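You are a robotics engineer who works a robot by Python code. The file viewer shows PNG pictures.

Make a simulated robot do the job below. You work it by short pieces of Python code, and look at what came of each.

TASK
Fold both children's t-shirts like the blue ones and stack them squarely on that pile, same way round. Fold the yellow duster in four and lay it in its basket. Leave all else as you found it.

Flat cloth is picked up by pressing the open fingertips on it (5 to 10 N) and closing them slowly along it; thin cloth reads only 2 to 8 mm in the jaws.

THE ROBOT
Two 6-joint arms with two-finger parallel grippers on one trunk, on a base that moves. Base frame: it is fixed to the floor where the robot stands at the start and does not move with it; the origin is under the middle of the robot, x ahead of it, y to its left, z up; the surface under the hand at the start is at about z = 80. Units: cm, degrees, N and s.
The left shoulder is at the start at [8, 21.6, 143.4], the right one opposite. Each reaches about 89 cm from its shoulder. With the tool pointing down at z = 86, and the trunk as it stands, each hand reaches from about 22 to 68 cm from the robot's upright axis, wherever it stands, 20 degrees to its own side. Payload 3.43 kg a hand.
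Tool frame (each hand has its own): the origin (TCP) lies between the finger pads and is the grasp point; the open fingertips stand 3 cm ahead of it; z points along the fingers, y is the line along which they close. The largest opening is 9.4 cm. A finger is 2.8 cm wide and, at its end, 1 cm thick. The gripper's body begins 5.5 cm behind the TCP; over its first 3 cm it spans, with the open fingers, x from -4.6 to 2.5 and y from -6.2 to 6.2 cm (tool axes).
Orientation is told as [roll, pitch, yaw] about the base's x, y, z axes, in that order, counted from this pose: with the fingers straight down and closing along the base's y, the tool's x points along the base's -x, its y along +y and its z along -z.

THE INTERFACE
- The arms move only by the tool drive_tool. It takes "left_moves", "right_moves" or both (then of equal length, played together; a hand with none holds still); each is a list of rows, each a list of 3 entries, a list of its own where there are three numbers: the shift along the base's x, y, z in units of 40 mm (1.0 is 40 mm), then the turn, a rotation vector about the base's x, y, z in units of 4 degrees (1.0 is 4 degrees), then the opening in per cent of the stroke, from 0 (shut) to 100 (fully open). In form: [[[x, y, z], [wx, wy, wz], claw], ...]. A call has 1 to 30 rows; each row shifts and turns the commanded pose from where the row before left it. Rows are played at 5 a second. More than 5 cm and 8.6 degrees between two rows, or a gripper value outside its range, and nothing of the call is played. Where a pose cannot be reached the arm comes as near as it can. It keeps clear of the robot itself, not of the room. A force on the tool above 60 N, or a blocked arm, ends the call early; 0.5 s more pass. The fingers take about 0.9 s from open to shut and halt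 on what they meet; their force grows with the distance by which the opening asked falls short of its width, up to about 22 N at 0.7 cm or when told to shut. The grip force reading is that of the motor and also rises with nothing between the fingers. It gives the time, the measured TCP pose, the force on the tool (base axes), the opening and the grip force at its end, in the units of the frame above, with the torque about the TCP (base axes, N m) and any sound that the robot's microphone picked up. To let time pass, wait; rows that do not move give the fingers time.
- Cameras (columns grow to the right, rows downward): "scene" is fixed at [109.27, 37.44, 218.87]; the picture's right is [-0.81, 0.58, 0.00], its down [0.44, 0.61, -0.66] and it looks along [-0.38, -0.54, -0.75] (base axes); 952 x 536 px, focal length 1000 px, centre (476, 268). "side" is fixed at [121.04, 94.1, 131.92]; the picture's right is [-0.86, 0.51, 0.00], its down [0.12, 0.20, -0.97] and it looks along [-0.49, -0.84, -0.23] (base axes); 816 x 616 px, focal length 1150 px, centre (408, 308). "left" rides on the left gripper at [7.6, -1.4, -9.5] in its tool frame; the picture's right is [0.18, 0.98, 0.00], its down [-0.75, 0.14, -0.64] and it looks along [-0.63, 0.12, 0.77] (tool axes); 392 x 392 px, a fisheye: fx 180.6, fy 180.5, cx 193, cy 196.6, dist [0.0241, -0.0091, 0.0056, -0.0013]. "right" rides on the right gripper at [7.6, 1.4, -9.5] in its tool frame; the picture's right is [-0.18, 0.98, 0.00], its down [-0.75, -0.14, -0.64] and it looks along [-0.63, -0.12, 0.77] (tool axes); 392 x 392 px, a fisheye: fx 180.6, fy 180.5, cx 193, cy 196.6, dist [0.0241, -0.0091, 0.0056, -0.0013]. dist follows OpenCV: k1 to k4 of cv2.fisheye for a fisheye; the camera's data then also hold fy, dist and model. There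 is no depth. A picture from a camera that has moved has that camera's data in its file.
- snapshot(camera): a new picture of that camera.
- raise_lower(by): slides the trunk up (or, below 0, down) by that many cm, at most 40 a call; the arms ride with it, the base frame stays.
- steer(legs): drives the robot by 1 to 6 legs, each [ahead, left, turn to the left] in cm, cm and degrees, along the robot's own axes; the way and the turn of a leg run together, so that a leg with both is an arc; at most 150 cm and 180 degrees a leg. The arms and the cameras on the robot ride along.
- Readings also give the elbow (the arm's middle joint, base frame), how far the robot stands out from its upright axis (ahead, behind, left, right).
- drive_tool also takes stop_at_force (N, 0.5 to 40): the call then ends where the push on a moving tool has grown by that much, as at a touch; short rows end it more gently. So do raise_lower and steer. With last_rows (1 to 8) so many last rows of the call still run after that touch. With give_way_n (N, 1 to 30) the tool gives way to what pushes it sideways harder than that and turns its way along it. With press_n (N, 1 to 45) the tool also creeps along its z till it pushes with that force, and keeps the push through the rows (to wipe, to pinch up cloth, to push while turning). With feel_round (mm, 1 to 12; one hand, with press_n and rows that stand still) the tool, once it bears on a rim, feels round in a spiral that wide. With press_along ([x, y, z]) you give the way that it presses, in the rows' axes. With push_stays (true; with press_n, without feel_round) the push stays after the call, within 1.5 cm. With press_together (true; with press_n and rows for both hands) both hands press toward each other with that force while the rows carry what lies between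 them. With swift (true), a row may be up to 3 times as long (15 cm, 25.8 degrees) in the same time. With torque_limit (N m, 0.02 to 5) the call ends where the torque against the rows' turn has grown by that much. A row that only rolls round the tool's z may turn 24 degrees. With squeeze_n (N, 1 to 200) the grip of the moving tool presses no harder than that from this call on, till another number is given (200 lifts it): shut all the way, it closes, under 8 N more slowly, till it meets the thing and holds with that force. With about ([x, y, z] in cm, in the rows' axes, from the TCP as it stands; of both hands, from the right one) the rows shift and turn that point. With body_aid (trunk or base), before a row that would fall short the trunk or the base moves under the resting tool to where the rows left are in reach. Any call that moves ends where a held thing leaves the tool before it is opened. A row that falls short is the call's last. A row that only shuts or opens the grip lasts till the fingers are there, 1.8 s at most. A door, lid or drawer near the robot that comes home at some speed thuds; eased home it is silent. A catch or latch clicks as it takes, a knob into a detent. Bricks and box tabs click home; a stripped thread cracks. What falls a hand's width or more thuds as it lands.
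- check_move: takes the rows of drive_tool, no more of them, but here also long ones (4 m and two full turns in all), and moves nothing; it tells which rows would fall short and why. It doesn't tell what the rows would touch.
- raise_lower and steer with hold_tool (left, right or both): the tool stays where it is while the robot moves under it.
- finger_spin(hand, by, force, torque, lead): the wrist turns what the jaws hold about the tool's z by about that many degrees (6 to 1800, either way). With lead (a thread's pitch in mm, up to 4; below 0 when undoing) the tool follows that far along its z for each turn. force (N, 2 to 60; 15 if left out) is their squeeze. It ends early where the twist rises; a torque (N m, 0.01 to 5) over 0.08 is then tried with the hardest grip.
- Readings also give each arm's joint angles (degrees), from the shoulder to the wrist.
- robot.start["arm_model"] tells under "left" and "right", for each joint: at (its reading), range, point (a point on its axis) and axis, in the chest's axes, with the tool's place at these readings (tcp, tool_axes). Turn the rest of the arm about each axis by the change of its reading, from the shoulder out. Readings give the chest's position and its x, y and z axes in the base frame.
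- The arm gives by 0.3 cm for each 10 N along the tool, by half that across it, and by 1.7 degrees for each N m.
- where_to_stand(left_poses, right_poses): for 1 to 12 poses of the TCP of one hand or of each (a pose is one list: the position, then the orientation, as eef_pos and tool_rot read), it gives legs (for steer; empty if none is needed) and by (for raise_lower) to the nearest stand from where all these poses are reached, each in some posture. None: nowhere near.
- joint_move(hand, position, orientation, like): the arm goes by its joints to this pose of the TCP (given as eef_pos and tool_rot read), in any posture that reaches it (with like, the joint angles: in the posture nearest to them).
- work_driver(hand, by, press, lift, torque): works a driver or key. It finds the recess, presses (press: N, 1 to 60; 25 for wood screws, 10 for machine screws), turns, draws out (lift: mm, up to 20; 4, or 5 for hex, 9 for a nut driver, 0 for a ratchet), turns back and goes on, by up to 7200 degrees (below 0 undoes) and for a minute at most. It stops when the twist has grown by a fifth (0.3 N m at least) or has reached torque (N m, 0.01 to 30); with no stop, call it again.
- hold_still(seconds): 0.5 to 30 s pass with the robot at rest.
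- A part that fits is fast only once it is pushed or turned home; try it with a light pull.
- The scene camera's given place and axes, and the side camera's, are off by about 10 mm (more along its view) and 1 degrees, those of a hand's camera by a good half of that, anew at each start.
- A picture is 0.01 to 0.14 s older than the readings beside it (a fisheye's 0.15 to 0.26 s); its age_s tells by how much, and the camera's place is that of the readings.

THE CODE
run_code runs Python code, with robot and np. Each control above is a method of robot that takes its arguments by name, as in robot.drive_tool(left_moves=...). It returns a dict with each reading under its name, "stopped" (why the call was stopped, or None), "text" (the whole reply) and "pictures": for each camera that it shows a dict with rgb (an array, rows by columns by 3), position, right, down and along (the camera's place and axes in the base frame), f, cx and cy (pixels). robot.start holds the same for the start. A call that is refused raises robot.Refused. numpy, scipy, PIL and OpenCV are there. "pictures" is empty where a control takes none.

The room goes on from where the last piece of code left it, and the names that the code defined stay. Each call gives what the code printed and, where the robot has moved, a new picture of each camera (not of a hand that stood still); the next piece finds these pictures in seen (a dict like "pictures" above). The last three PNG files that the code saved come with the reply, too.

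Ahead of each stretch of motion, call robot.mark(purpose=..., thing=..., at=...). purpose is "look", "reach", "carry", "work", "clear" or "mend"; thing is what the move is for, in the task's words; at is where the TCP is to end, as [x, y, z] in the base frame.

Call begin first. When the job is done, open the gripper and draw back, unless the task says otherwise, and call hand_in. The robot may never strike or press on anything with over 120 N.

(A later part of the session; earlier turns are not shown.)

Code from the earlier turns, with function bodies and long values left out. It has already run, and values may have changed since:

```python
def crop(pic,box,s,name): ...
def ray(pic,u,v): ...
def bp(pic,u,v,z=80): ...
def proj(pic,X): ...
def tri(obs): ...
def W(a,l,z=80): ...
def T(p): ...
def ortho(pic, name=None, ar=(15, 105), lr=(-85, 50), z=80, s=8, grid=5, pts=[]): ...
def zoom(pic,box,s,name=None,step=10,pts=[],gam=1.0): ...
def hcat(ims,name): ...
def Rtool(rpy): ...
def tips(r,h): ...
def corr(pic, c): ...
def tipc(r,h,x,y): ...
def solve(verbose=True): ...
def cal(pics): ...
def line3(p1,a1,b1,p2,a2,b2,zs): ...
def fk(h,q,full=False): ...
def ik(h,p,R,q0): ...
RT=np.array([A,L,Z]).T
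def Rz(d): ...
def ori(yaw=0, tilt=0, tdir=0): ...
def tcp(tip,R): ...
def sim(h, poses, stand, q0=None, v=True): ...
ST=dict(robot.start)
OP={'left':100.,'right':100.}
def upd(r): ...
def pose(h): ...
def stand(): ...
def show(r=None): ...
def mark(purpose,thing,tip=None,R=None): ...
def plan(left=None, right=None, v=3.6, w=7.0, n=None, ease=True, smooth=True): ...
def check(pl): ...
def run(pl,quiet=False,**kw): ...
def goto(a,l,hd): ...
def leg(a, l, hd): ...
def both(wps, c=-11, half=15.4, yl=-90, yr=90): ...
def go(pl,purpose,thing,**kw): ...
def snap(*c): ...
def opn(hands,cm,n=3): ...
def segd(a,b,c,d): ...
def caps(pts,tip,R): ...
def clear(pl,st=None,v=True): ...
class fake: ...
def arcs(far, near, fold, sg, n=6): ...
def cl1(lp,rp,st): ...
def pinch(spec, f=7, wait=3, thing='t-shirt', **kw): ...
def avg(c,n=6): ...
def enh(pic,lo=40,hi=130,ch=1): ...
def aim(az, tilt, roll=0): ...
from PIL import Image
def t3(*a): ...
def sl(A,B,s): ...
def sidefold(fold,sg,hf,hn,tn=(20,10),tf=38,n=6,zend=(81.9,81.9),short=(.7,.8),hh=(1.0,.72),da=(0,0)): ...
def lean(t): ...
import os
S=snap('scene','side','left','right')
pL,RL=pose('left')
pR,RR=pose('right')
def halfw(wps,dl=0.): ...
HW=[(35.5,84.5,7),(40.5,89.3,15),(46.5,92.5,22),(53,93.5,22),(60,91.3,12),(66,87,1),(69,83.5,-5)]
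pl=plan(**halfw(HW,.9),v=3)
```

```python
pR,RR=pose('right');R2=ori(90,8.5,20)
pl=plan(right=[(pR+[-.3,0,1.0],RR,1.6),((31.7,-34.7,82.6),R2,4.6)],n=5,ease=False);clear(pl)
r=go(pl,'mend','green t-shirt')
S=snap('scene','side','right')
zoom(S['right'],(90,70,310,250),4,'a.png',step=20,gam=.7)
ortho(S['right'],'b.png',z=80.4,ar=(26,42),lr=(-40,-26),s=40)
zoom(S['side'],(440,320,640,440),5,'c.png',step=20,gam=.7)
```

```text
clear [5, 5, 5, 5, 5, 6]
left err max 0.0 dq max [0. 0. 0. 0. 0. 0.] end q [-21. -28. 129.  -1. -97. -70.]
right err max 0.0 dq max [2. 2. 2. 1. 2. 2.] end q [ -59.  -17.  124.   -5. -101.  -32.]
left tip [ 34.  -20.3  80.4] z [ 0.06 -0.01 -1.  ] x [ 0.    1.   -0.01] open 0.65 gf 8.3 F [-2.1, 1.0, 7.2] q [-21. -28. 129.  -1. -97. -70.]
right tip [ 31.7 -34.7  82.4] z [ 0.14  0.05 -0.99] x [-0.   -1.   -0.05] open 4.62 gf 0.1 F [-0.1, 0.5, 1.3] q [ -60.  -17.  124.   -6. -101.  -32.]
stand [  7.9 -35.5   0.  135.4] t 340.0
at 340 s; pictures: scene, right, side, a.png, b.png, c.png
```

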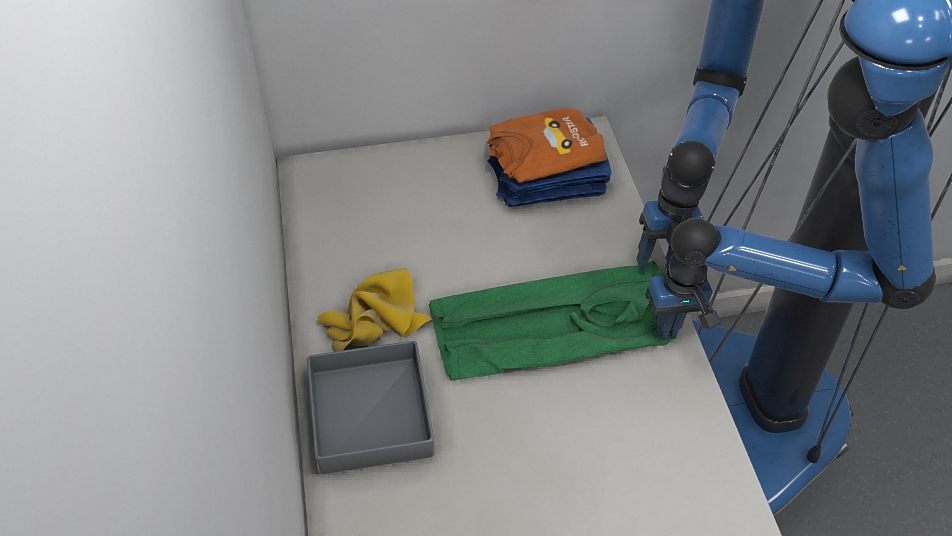

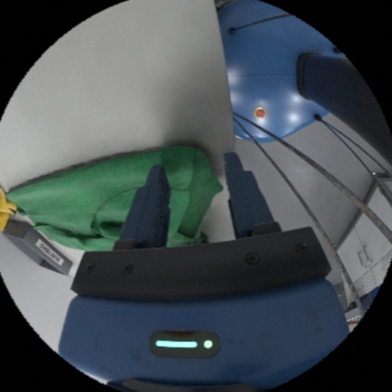

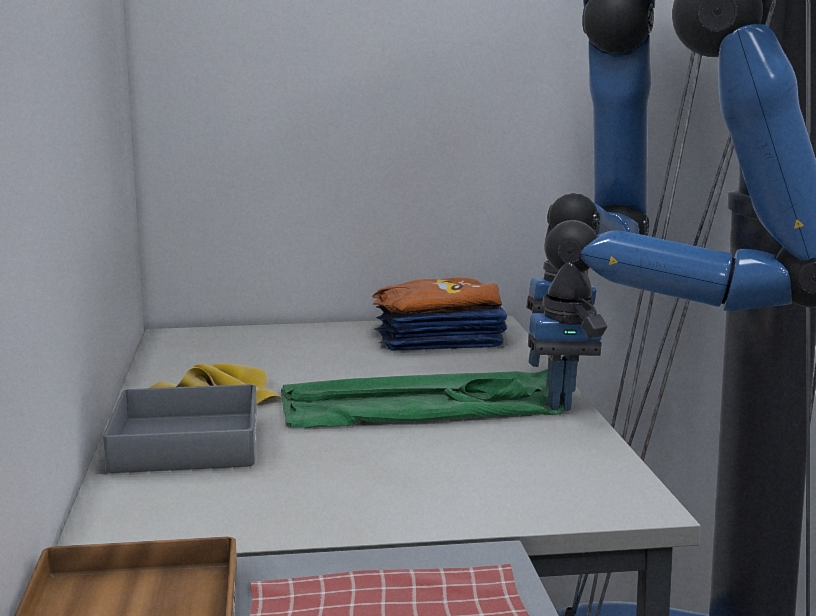

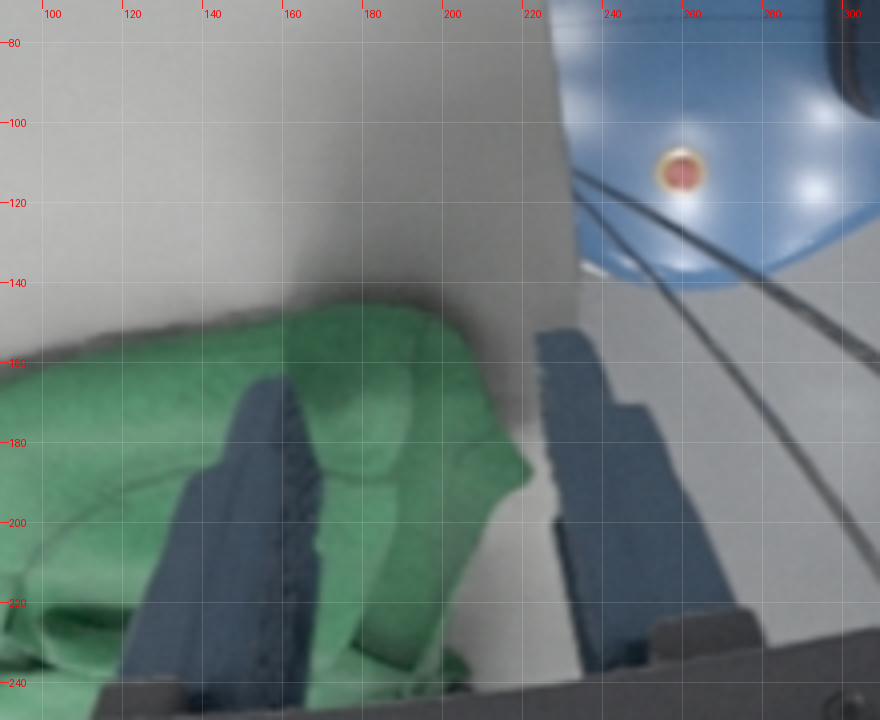

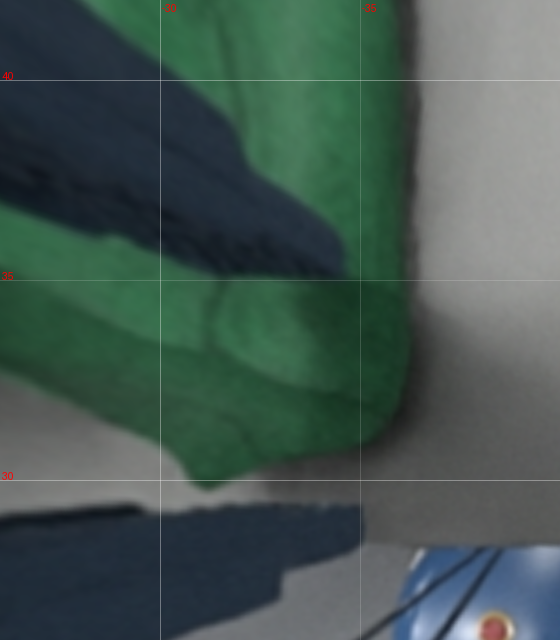

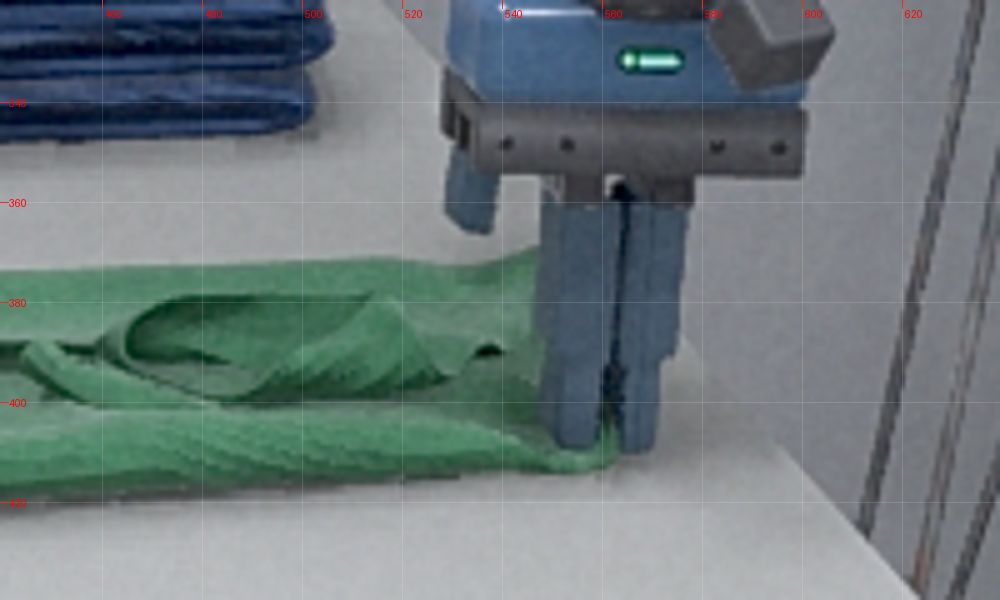

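```python
r=pinch({'right':((.35,.35,-1.6),(2.0,0,0))},f=8,thing='green t-shirt')
S=snap('scene','side','left','right')
hcat([zoom(S['left'],(90,70,310,250),3.5,None,step=20,gam=.7),zoom(S['right'],(90,70,310,250),3.5,None,step=20,gam=.7)],'a.png')
pL,RL=pose('left');pR,RR=pose('right')
pl=plan(**halfw(HW,.9),v=3);clear(pl);check(pl)
```

```text
left tip [ 34.  -20.3  80.4] z [ 0.06 -0.01 -1.  ] x [ 0.    1.   -0.01] open 0.65 gf 7.8 F [-1.9, 1.0, 7.0] q [-21. -28. 129.  -1. -97. -70.]
right tip [ 34.1 -34.3  80.5] z [ 0.14  0.06 -0.99] x [-0.   -1.   -0.06] open 0.68 gf 8.4 F [-1.1, 1.2, 6.3] q [-55. -15. 119.  -5. -97. -35.]
stand [  7.9 -35.5   0.  135.4] t 348.2
clear [5, 5, 5, 4, 4, 4, 4, 4, 4, 4, 4, 4, 4, 4, 4, 4, 4, 4]
left err max 0.0 dq max [ 2.  6. 12.  1.  3.  2.] end q [  -6.   34.   61.    1. -100.  -84.]
right err max 0.0 dq max [ 3.  6. 14.  3.  6.  3.] end q [-23.  46.  40.   2. -91. -67.]
17 rows: every row is in reach
at 348 s; pictures: scene, right, side, a.png
```

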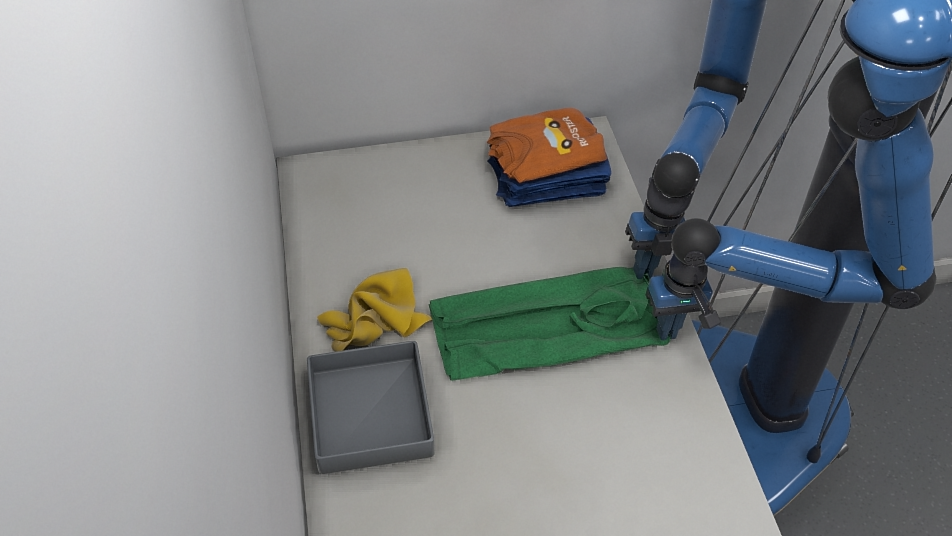

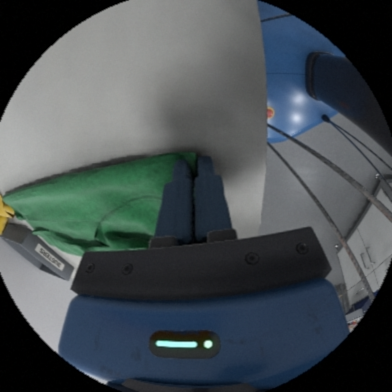

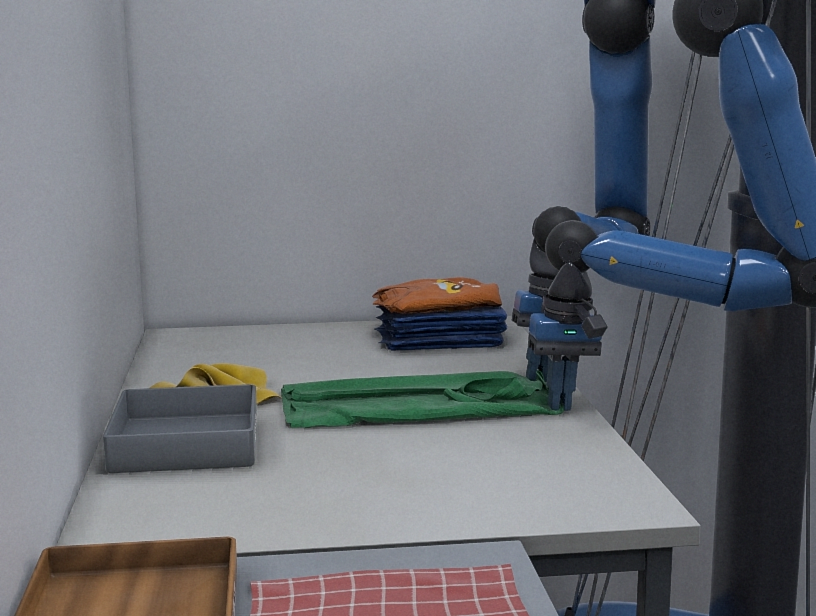

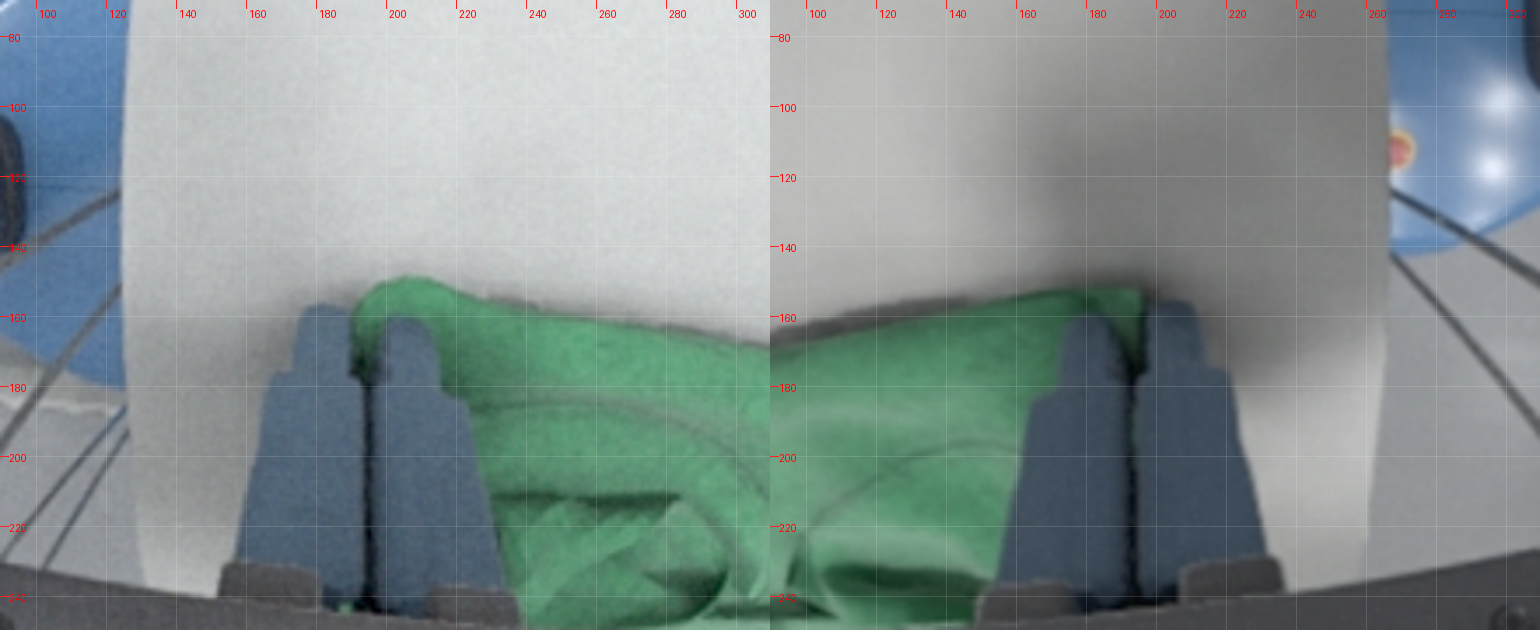

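```python
w=halfw(HW,.9)
w['left']=[((p[0]-.25*s,p[1],p[2]),R) for (p,R),s in zip(w['left'],np.linspace(0,1,7))]
w['right']=[((p[0]+.25*s,p[1],p[2]),R) for (p,R),s in zip(w['right'],np.linspace(0,1,7))]
pl=plan(**w,v=3)
r=go(pl,'work','green t-shirt')
S=snap('scene','side','left','right')
ortho(S['scene'],'a.png',z=82,ar=(40,80),lr=(-46,-6),s=20)
zoom(S['side'],(240,320,480,450),5,'b.png',step=20,gam=.7)
hcat([zoom(S['left'],(20,40,370,300),2.3,None,step=20,gam=.7),zoom(S['right'],(20,40,370,300),2.3,None,step=20,gam=.7)],'c.png')
```

```text
left tip [ 68.8 -19.4  83.2] z [-0.09  0.01 -1.  ] x [-0.    1.    0.01] open 0.43 gf 3.3 F [1.2, -0.6, -0.2] q [  -6.   34.   62.    0. -100.  -84.]
right tip [ 69.2 -33.5  83.3] z [-0.09 -0.   -1.  ] x [ 0. -1.  0.] open 0.5 gf 3.7 F [-1.1, 1.5, 0.5] q [-23.  46.  38.   2. -90. -67.]
stand [  8.  -35.5   0.  135.4] t 352.1
at 353 s; pictures: scene, right, left, side, a.png, b.png, c.png
```

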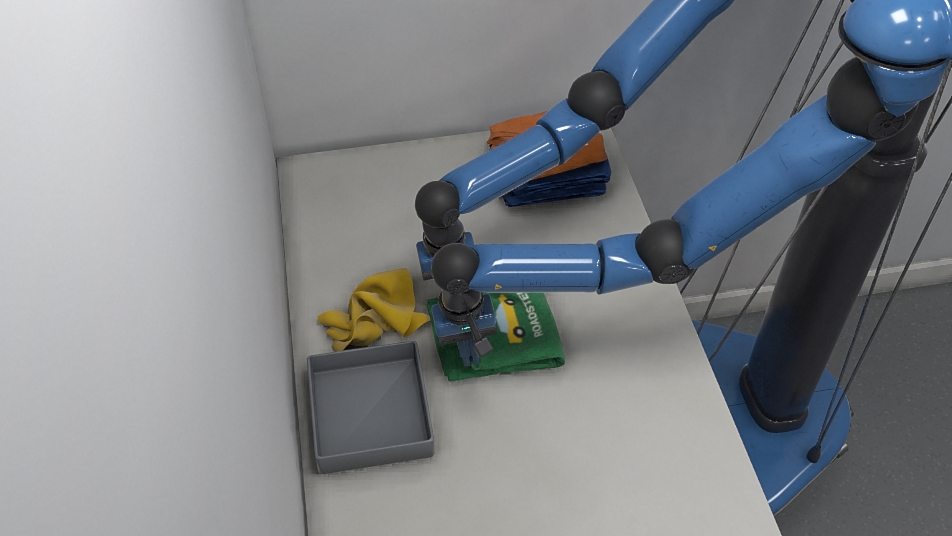

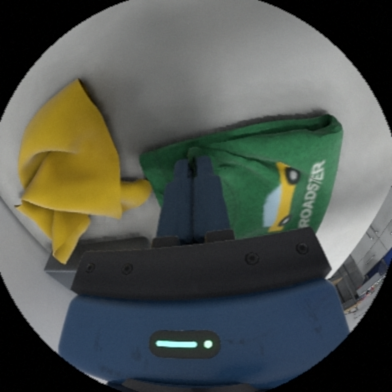

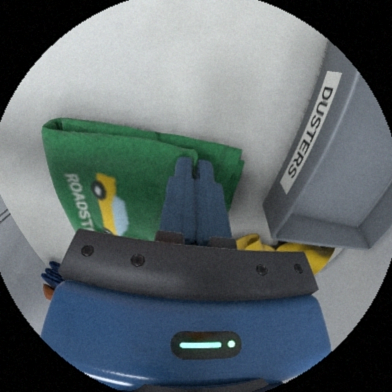

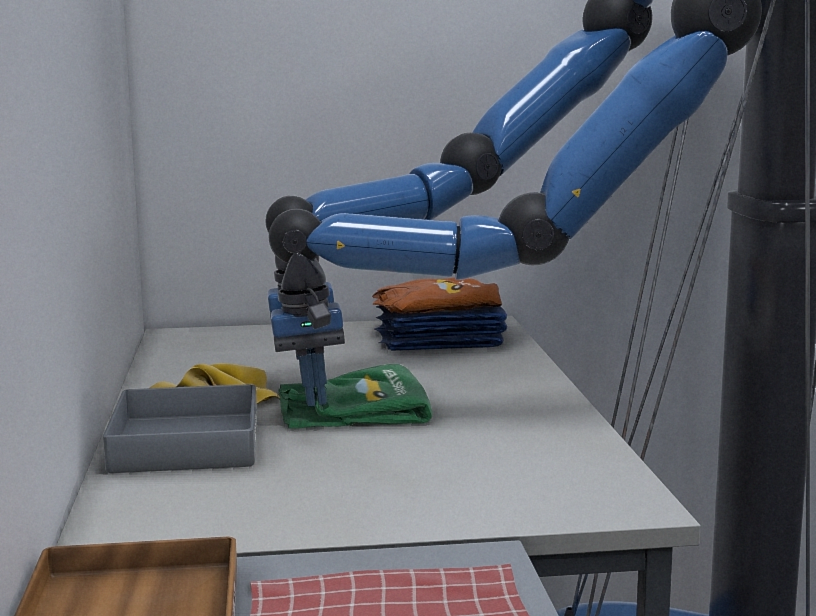

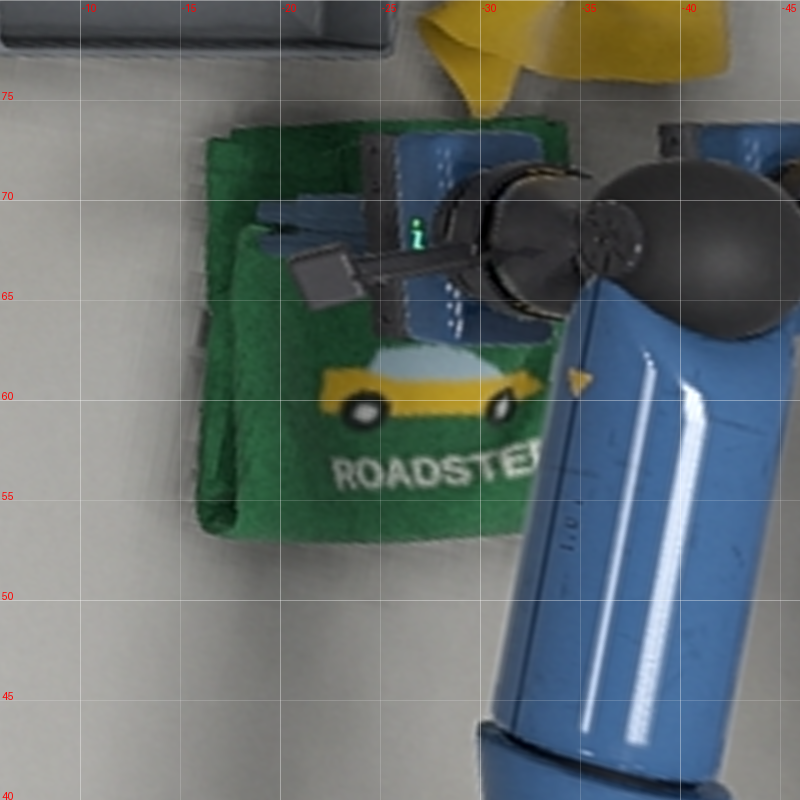

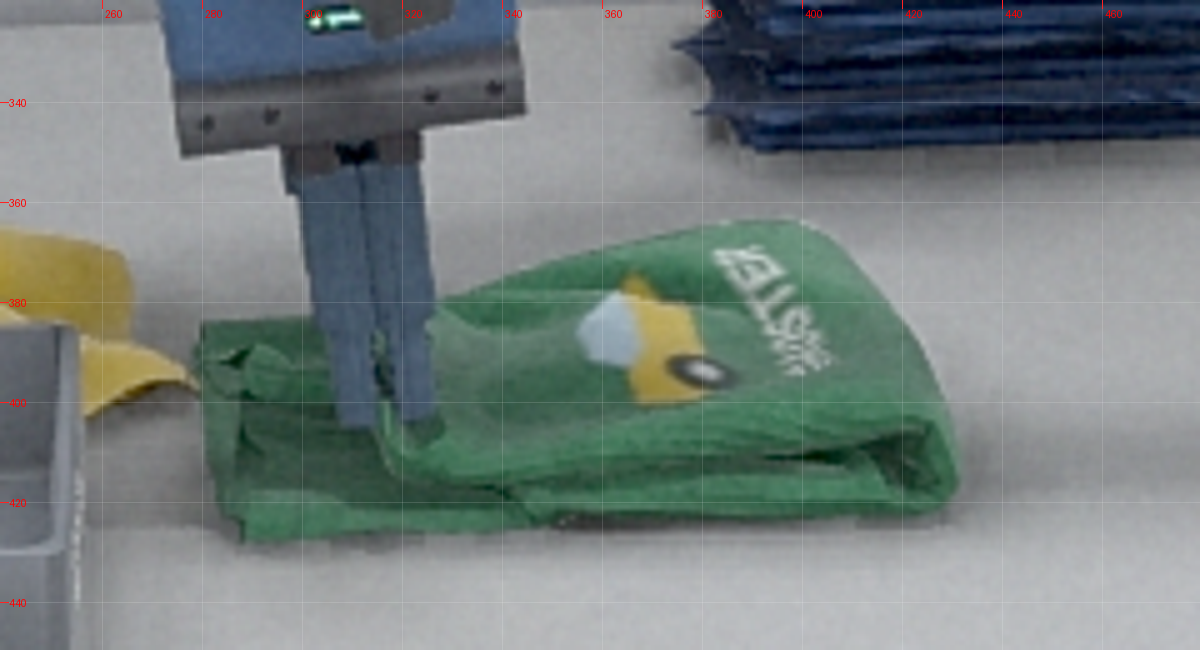

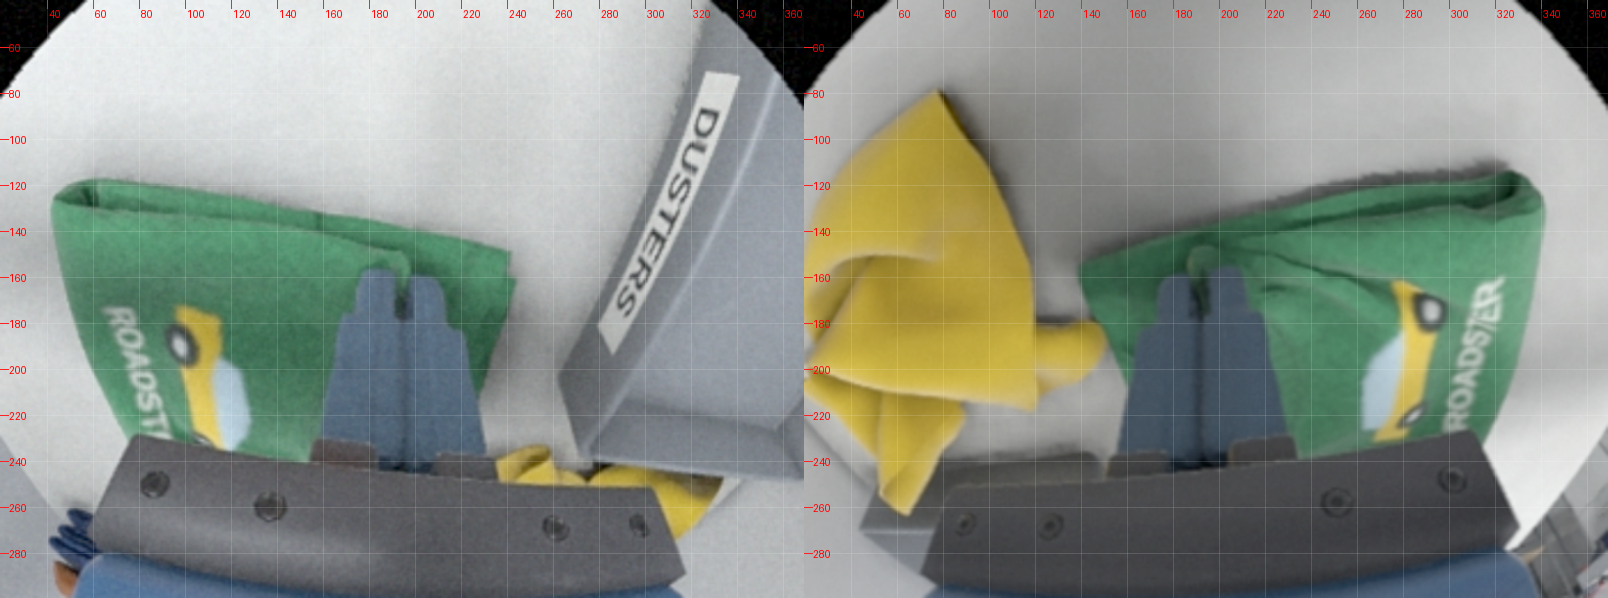

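```python
pL,RL=pose('left');pR,RR=pose('right')
def rowsfor(h,steps):
    # steps: (shift, turn about l in degrees, opening cm)
    return [[list(map(float,RT@np.array(d,float)/4)),list(map(float,RT@np.array([0,-t,0])/4)),float(o/9.4*100)] for d,t,o in steps]
stp=[((.7,0,0),1,0),((.7,0,-.1),2,0),((.2,0,0),1,1.0),((.5,0,0),1,1.9),((.4,0,0),1,1.9),((1.3,0,0),4,1.9),((1.3,0,.2),4,1.9),((.3,0,1.6),3,1.9),((-.6,0,2.6),2,2.2)]
mv={h+'_moves':rowsfor(h,stp) for h in('left','right')}
print(robot.check_move(**mv)['text'][:300])
if robot.check_move(**mv)['text'].startswith('every'):
    mark('work','green t-shirt',pL+[4.8,0,4.3],RL);r=upd(robot.drive_tool(**mv));OP['left']=OP['right']=2.2/9.4*100;show(r)
S=snap('scene','side','left','right')
zoom(S['side'],(240,320,480,450),5,'b.png',step=20,gam=.7)
ortho(S['left'],'c1.png',z=82.3,ar=(48,80),lr=(-42,-12),s=22);ortho(S['right'],'c2.png',z=82.3,ar=(48,80),lr=(-42,-12),s=22)
hcat([Image.open('c1.png'),Image.open('c2.png')],'c.png');os.remove('c1.png');os.remove('c2.png')
print({k:v for k,v in ST.items() if 'stand' in k or 'out' in k})
```

```text
every row is in reach
left tip [ 74.6 -19.5  87.6] z [ 0.24  0.01 -0.97] x [-0.    1.    0.01] open 2.23 gf 0.1 F [1.3, 0.0, -0.6] q [ -6.  31.  74.  -2. -91. -84.]
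right tip [ 75.  -33.5  87.6] z [ 0.24 -0.   -0.97] x [ 0. -1.  0.] open 2.2 gf 0.1 F [-0.7, -0.1, 0.2] q [-24.  40.  56.  -6. -84. -66.]
stand [  8.  -35.4   0.  135.4] t 355.6
{'stands out': [70.0, 40.0, 37.0, 38.0], "left joints allow a turn about the tool's z of": [80.0, -250.0], "right joints allow a turn about the tool's z of": [230.0, -100.0]}
at 356 s; pictures: scene, right, left, side, b.png, c.png
```

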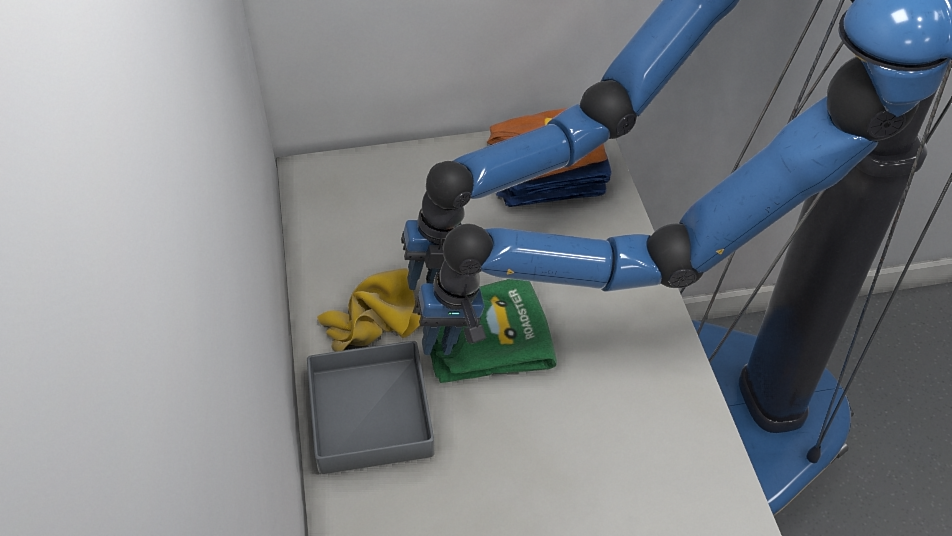

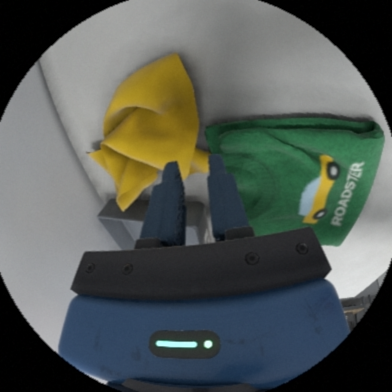

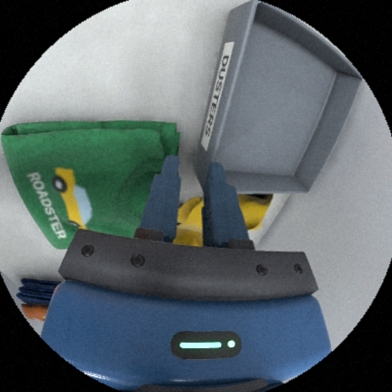

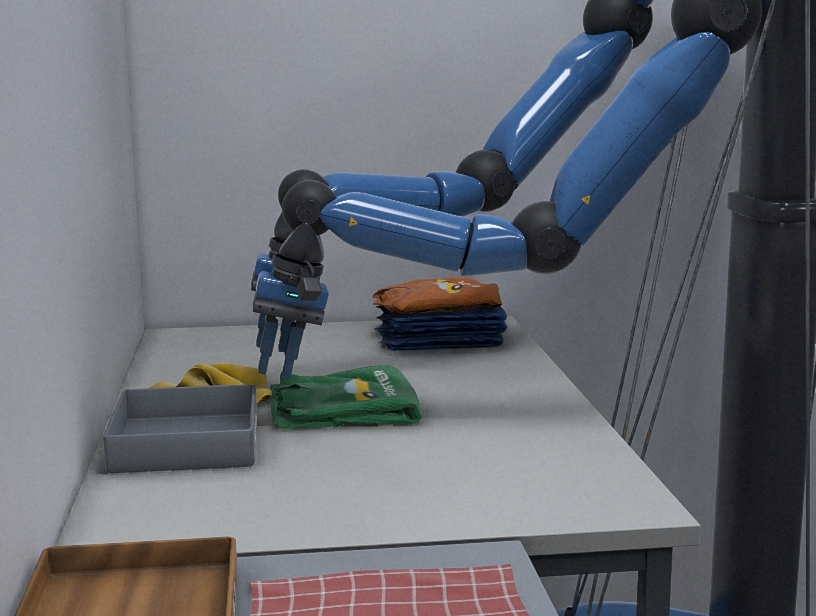

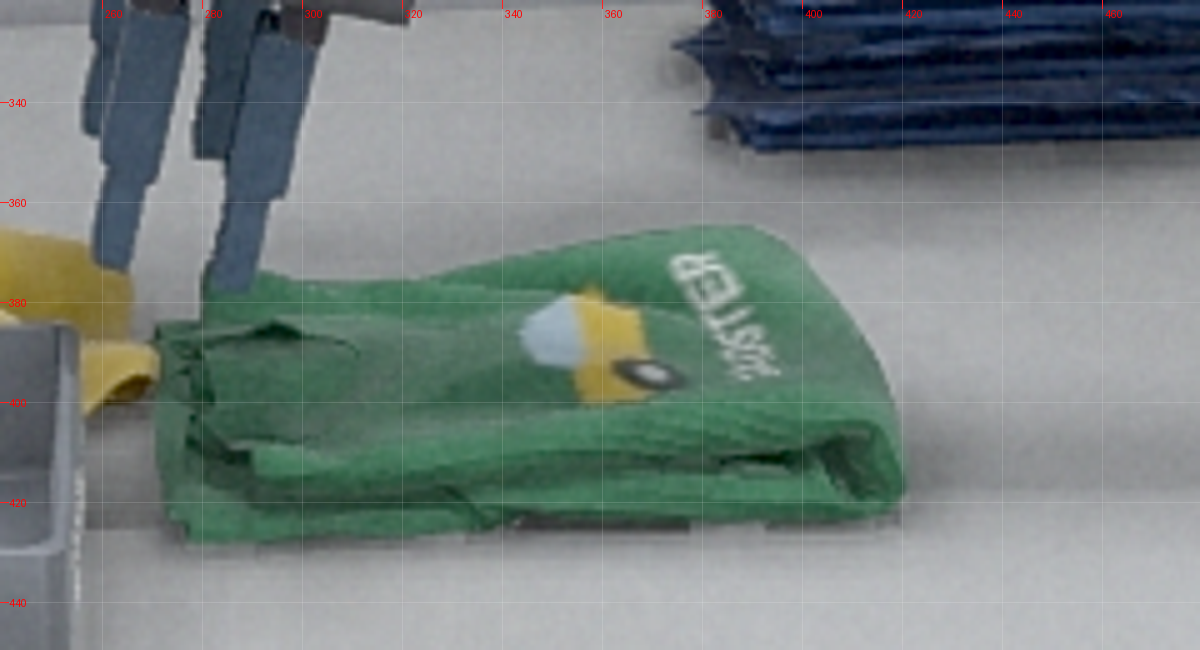

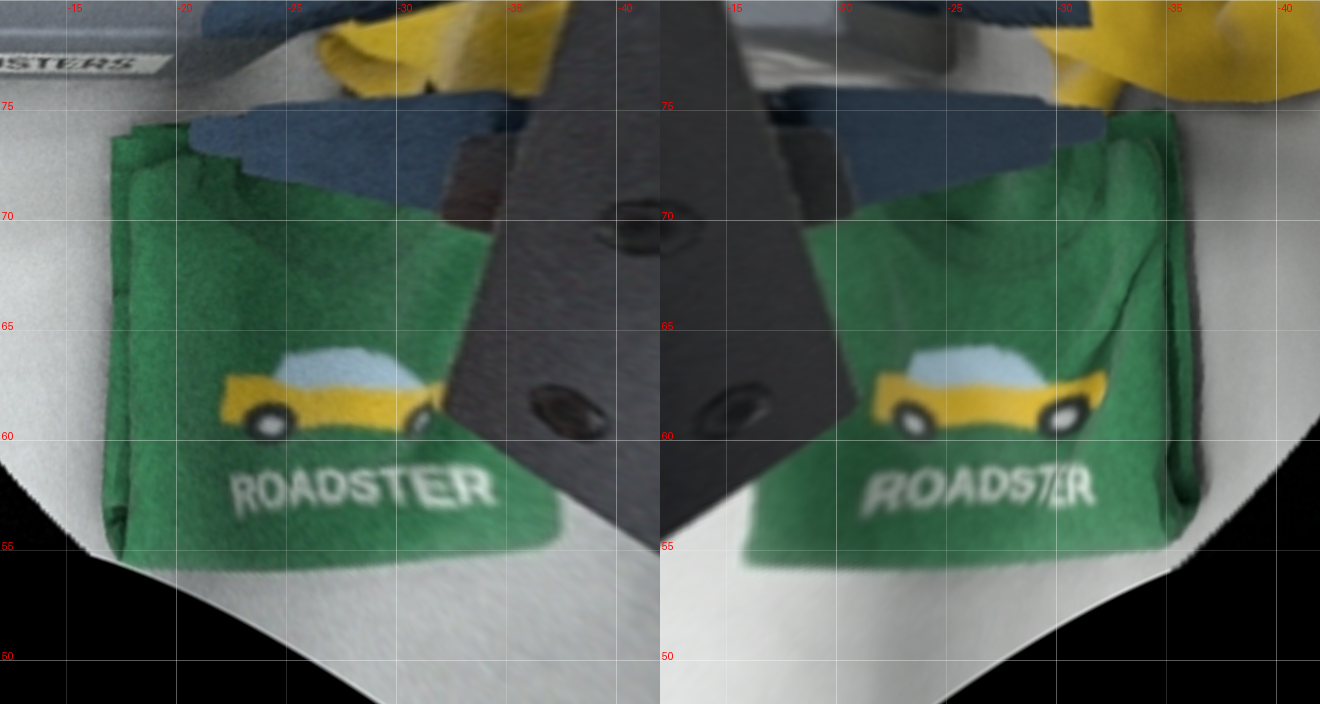

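```python
def pair(a,c,z,t,td=0,half=6.8):return ((a,c+half,z),ori(-90,t,td)),((a,c-half,z),ori(90,t,td))
PP=[pair(55.4,-26.6,80.5,12),pair(60,-28,103,32,-10),pair(57,-46,112,38,-15),pair(55,-64,112,38,-20),pair(44,-64,100,30,-25),pair(35.5,-64,91,20,-35)]
res=[]
for sa in(8,4,0,-4):
 for sl_ in(-35.5,-39):
  for hd in(-10,-17,-24):
   for cz in(135.4,143):
    st=(sa,sl_,hd,cz);o=[sim(h,[p[k] for p in PP],st,ST[h+'_joint angles'],False) for k,h in enumerate(('left','right'))]
    e=max(x[1] for oo in o for x in oo);j1=min(x[0][0] for oo in o for x in oo);wall=min(x[2][:,1].min() for x in o[1])
    c=min(min(segd(a[0],a[1],b[0],b[1])-a[2]-b[2] for a in caps(x[2],*p[0]) for b in caps(y[2],*p[1])) for x,y,p in zip(o[0],o[1],PP))
    res.append((st,round(e,1),round(j1),round(wall),round(c,1),[round(x[1],1) for x in o[0]],[round(x[1],1) for x in o[1]]))
for x in sorted(res,key=lambda x:x[1]+max(0,-55-x[2])*.3)[:12]:print(x)
```

```text
((4, -35.5, -24, 143), np.float64(0.0), -54, -68, np.float64(4.0), [np.float64(0.0), np.float64(0.0), np.float64(0.0), np.float64(0.0), np.float64(0.0), np.float64(0.0)], [np.float64(0.0), np.float64(0.0), np.float64(0.0), np.float64(0.0), np.float64(0.0), np.float64(0.0)])
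((4, -39, -17, 143), np.float64(0.0), -54, -68, np.float64(4.0), [np.float64(0.0), np.float64(0.0), np.float64(0.0), np.float64(0.0), np.float64(0.0), np.float64(0.0)], [np.float64(0.0), np.float64(0.0), np.float64(0.0), np.float64(0.0), np.float64(0.0), np.float64(0.0)])
((0, -35.5, -10, 135.4), np.float64(0.0), -55, -68, np.float64(4.0), [np.float64(0.0), np.float64(0.0), np.float64(0.0), np.float64(0.0), np.float64(0.0), np.float64(0.0)], [np.float64(0.0), np.float64(0.0), np.float64(0.0), np.float64(0.0), np.float64(0.0), np.float64(0.0)])
((0, -35.5, -10, 143), np.float64(0.0), -55, -68, np.float64(4.0), [np.float64(0.0), np.float64(0.0), np.float64(0.0), np.float64(0.0), np.float64(0.0), np.float64(0.0)], [np.float64(0.0), np.float64(0.0), np.float64(0.0), np.float64(0.0), np.float64(0.0), np.float64(0.0)])
((0, -35.5, -17, 143), np.float64(0.0), -50, -68, np.float64(4.0), [np.float64(0.0), np.float64(0.0), np.float64(0.0), np.float64(0.0), np.float64(0.0), np.float64(0.0)], [np.float64(0.0), np.float64(0.0), np.float64(0.0), np.float64(0.0), np.float64(0.0), np.float64(0.0)])
((0, -39, -10, 143), np.float64(0.0), -53, -68, np.float64(4.0), [np.float64(0.0), np.float64(0.0), np.float64(0.0), np.float64(0.0), np.float64(0.0), np.float64(0.0)], [np.float64(0.0), np.float64(0.0), np.float64(0.0), np.float64(0.0), np.float64(0.0), np.float64(0.0)])
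((-4, -35.5, -10, 135.4), np.float64(0.0), -50, -68, np.float64(4.0), [np.float64(0.0), np.float64(0.0), np.float64(0.0), np.float64(0.0), np.float64(0.0), np.float64(0.0)], [np.float64(0.0), np.float64(0.0), np.float64(0.0), np.float64(0.0), np.float64(0.0), np.float64(0.0)])
((-4, -35.5, -17, 135.4), np.float64(0.0), -45, -68, np.float64(4.0), [np.float64(0.0), np.float64(0.0), np.float64(0.0), np.float64(0.0), np.float64(0.0), np.float64(0.0)], [np.float64(0.0), np.float64(0.0), np.float64(0.0), np.float64(0.0), np.float64(0.0), np.float64(0.0)])
((-4, -39, -10, 135.4), np.float64(0.0), -47, -68, np.float64(4.0), [np.float64(0.0), np.float64(0.0), np.float64(0.0), np.float64(0.0), np.float64(0.0), np.float64(0.0)], [np.float64(0.0), np.float64(0.0), np.float64(0.0), np.float64(0.0), np.float64(0.0), np.float64(0.0)])
((-4, -39, -17, 135.4), np.float64(0.0), -47, -68, np.float64(4.0), [np.float64(0.0), np.float64(0.0), np.float64(0.0), np.float64(0.0), np.float64(0.0), np.float64(0.0)], [np.float64(0.0), np.float64(0.0), np.float64(0.0), np.float64(0.0), np.float64(0.0), np.float64(0.0)])
((-4, -35.5, -10, 143), np.float64(0.2), -50, -68, np.float64(4.0), [np.float64(0.0), np.float64(0.0), np.float64(0.0), np.float64(0.0), np.float64(0.0), np.float64(0.0)], [np.float64(0.2), np.float64(0.0), np.float64(0.0), np.float64(0.0), np.float64(0.0), np.float64(0.0)])
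((4, -35.5, -17, 143), np.float64(0.0), -56, -68, np.float64(4.0), [np.float64(0.0), np.float64(0.0), np.float64(0.0), np.float64(0.0), np.float64(0.0), np.float64(0.0)], [np.float64(0.0), np.float64(0.0), np.float64(0.0), np.float64(0.0), np.float64(0.0), np.float64(0.0)])
at 356 s; pictures: none, as the robot has not moved
```

```python
st=(-7.5,-36.5,0,135.4);o=[sim(h,[p[k] for p in PP],st,ST[h+'_joint angles']) for k,h in enumerate(('left','right'))]
assert max(x[1] for oo in o for x in oo)<.3
p,R=pose('left');mark('reach','green t-shirt',p+[-15.5,-1,0],R)
r=upd(robot.steer(legs=[leg(-7.5,-36.5,0)]));show(r)
pl=plan(left=[((55.2,-19.8,85.2),ori(-90,12,0),4.8)],right=[((56,-33.6,85.2),ori(90,12,0),4.8)],v=2)
r=go(pl,'reach','green t-shirt')
S=snap('scene','side','left','right')
zoom(S['side'],(260,320,480,450),5,'b.png',step=20,gam=.7)
ortho(S['left'],'c1.png',z=81.3,ar=(48,78),lr=(-42,-12),s=22);ortho(S['right'],'c2.png',z=81.3,ar=(48,78),lr=(-42,-12),s=22)
hcat([Image.open('c1.png'),Image.open('c2.png')],'c.png');os.remove('c1.png');os.remove('c2.png')
```

```text
left [ 55. -20.  80.] q [ -6.  24.  72.  -1. -84. -84.] err 0.0 elb [ 19. -17. 104.] wr [ 51. -20. 103.]
left [ 60. -21. 103.] q [ -5.  29. 101.   3. -98. -84.] err 0.0 elb [ 21. -17. 105.] wr [ 48. -19. 123.]
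left [ 57. -39. 112.] q [ -26.   36.  105.   -7. -103.  -68.] err 0.0 elb [ 22. -25. 108.] wr [ 43. -35. 131.]
left [ 55. -57. 112.] q [-42.  46.  84. -14. -94. -53.] err 0.0 elb [ 22. -34. 113.] wr [ 41. -52. 131.]
left [ 44. -57. 100.] q [-49.  30.  94. -12. -96. -45.] err 0.0 elb [ 15. -31. 106.] wr [ 33. -52. 120.]
left [ 36. -57.  91.] q [-53.  22.  93.  -6. -96. -39.] err 0.0 elb [ 11. -28. 103.] wr [ 29. -53. 113.]
right [ 55. -33.  80.] q [-26.  36.  53.  -5. -78. -63.] err 0.0 elb [ 22. -47. 108.] wr [ 51. -33. 103.]
right [ 60. -35. 103.] q [-28.  37.  85. -19. -96. -68.] err 0.0 elb [ 22. -46. 109.] wr [ 48. -33. 123.]
right [ 57. -53. 112.] q [ -12.   32.  113.  -17. -109.  -89.] err 0.0 elb [ 22. -53. 107.] wr [ 43. -49. 131.]
right [ 55. -71. 112.] q [  11.   30.  117.   -6. -109. -105.] err 0.0 elb [ 21. -62. 106.] wr [ 41. -66. 131.]
right [ 44. -71. 100.] q [  13.    9.  127.   -6. -106. -107.] err 0.0 elb [  9. -60. 100.] wr [ 33. -66. 120.]
right [ 36. -71.  91.] q [  16.   -4.  127.   -7. -104. -109.] err 0.0 elb [  1. -58.  99.] wr [ 29. -66. 113.]
left tip [ 59.4 -20.7  87.6] z [ 0.24  0.   -0.97] x [0.   1.   0.01] open 2.23 gf 0.1 F [1.1, -0.7, -0.4] q [ -6.  31.  74.  -2. -91. -84.]
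right tip [ 59.7 -34.7  87.6] z [ 0.24 -0.   -0.97] x [-0. -1.  0.] open 2.2 gf 0.1 F [-1.6, -0.7, 1.4] q [-24.  40.  56.  -6. -84. -66.]
stand [ -7.3 -36.4  -0.2 135.4] t 357.6
left tip [ 55.3 -19.8  85.2] z [ 0.21  0.   -0.98] x [0. 1. 0.] open 4.84 gf 0.0 F [1.6, -0.4, 0.2] q [ -6.  24.  81.  -1. -92. -84.]
right tip [ 56.1 -33.5  85.2] z [ 0.21  0.   -0.98] x [-0. -1. -0.] open 4.77 gf 0.1 F [-0.5, -0.1, 1.1] q [-26.  36.  61.  -5. -86. -64.]
stand [ -7.2 -36.4  -0.2 135.4] t 358.8
at 359 s; pictures: scene, right, left, side, b.png, c.png
```

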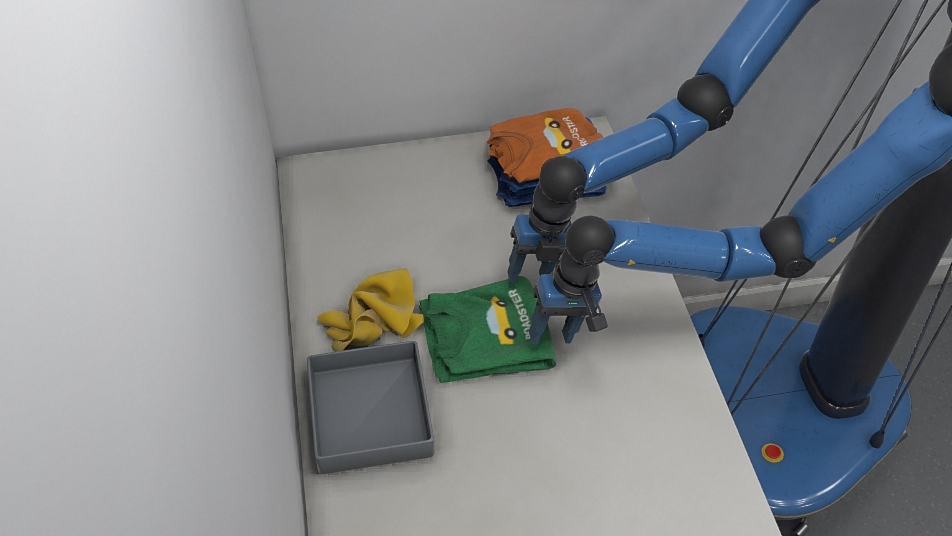

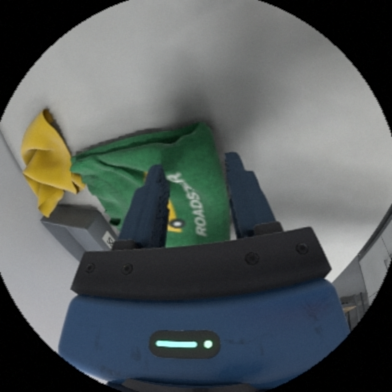

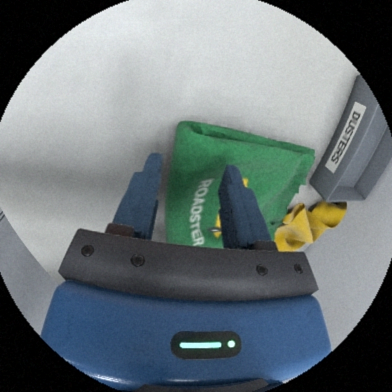

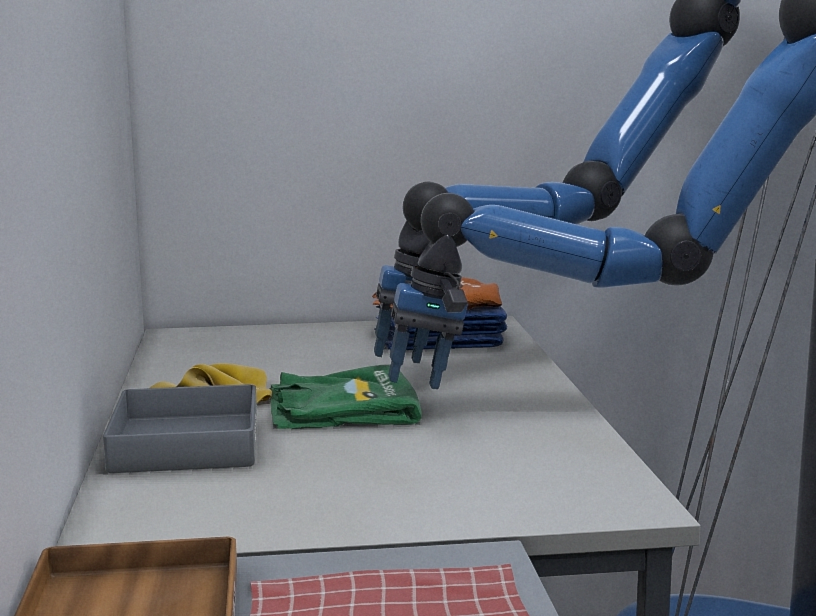

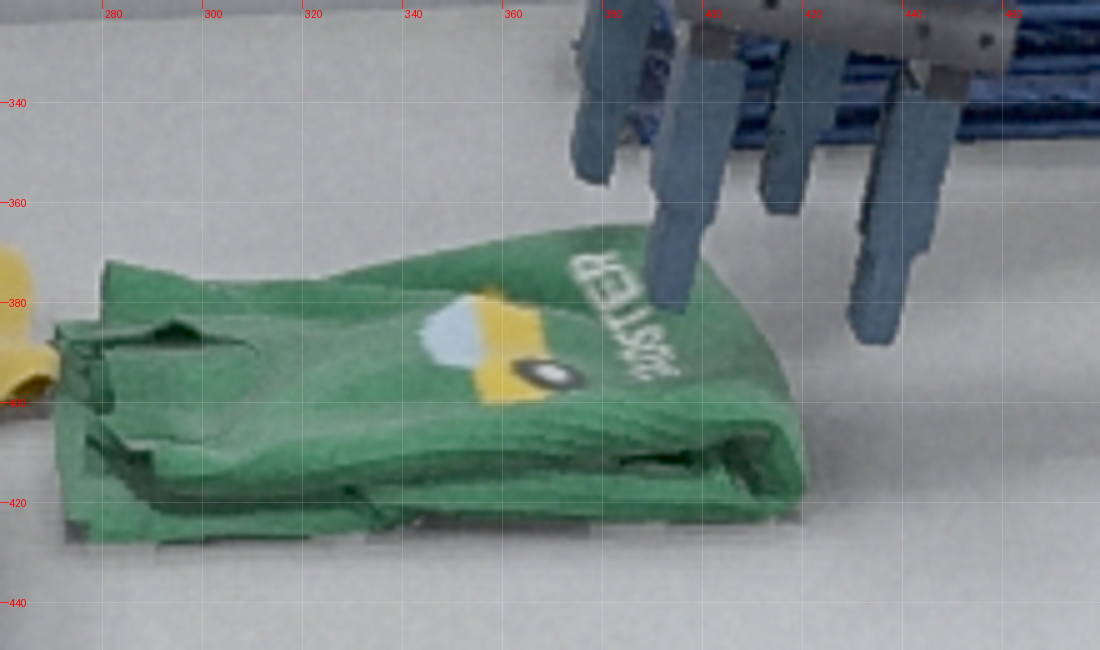

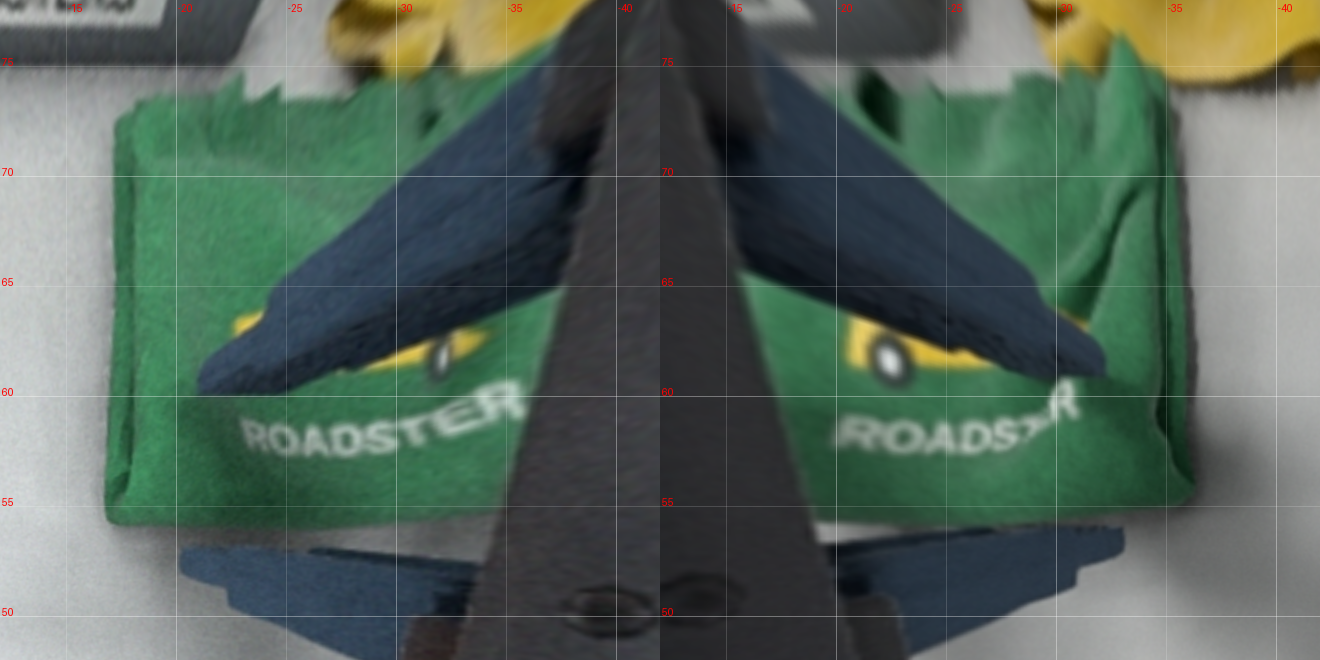

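```python
r=pinch({'left':((-.2,0,-4.0),(1.8,0,0)),'right':((-.2,0,-4.0),(1.8,0,0))},f=8,thing='green t-shirt')
S=snap('scene','side','left','right')
hcat([zoom(S['left'],(90,70,330,250),3.3,None,step=20,gam=.7),zoom(S['right'],(60,70,300,250),3.3,None,step=20,gam=.7)],'a.png')
zoom(S['side'],(260,320,480,450),5,'b.png',step=20,gam=.7)
ortho(S['scene'],'c.png',z=88,ar=(28,62),lr=(-80,-50),s=24)
```

```text
left tip [ 57.1 -20.   80.9] z [ 0.21 -0.   -0.98] x [0. 1. 0.] open 0.84 gf 16.7 F [-1.4, -1.6, 8.8] q [ -5.  27.  68.  -1. -83. -84.]
right tip [ 57.8 -33.7  81. ] z [ 0.21 -0.   -0.98] x [-0. -1. -0.] open 0.81 gf 20.5 F [-3.2, 1.0, 8.7] q [-25.  41.  44.  -5. -74. -64.]
stand [ -7.4 -36.5  -0.2 135.4] t 362.4
at 362 s; pictures: scene, right, left, side, a.png, b.png, c.png
```

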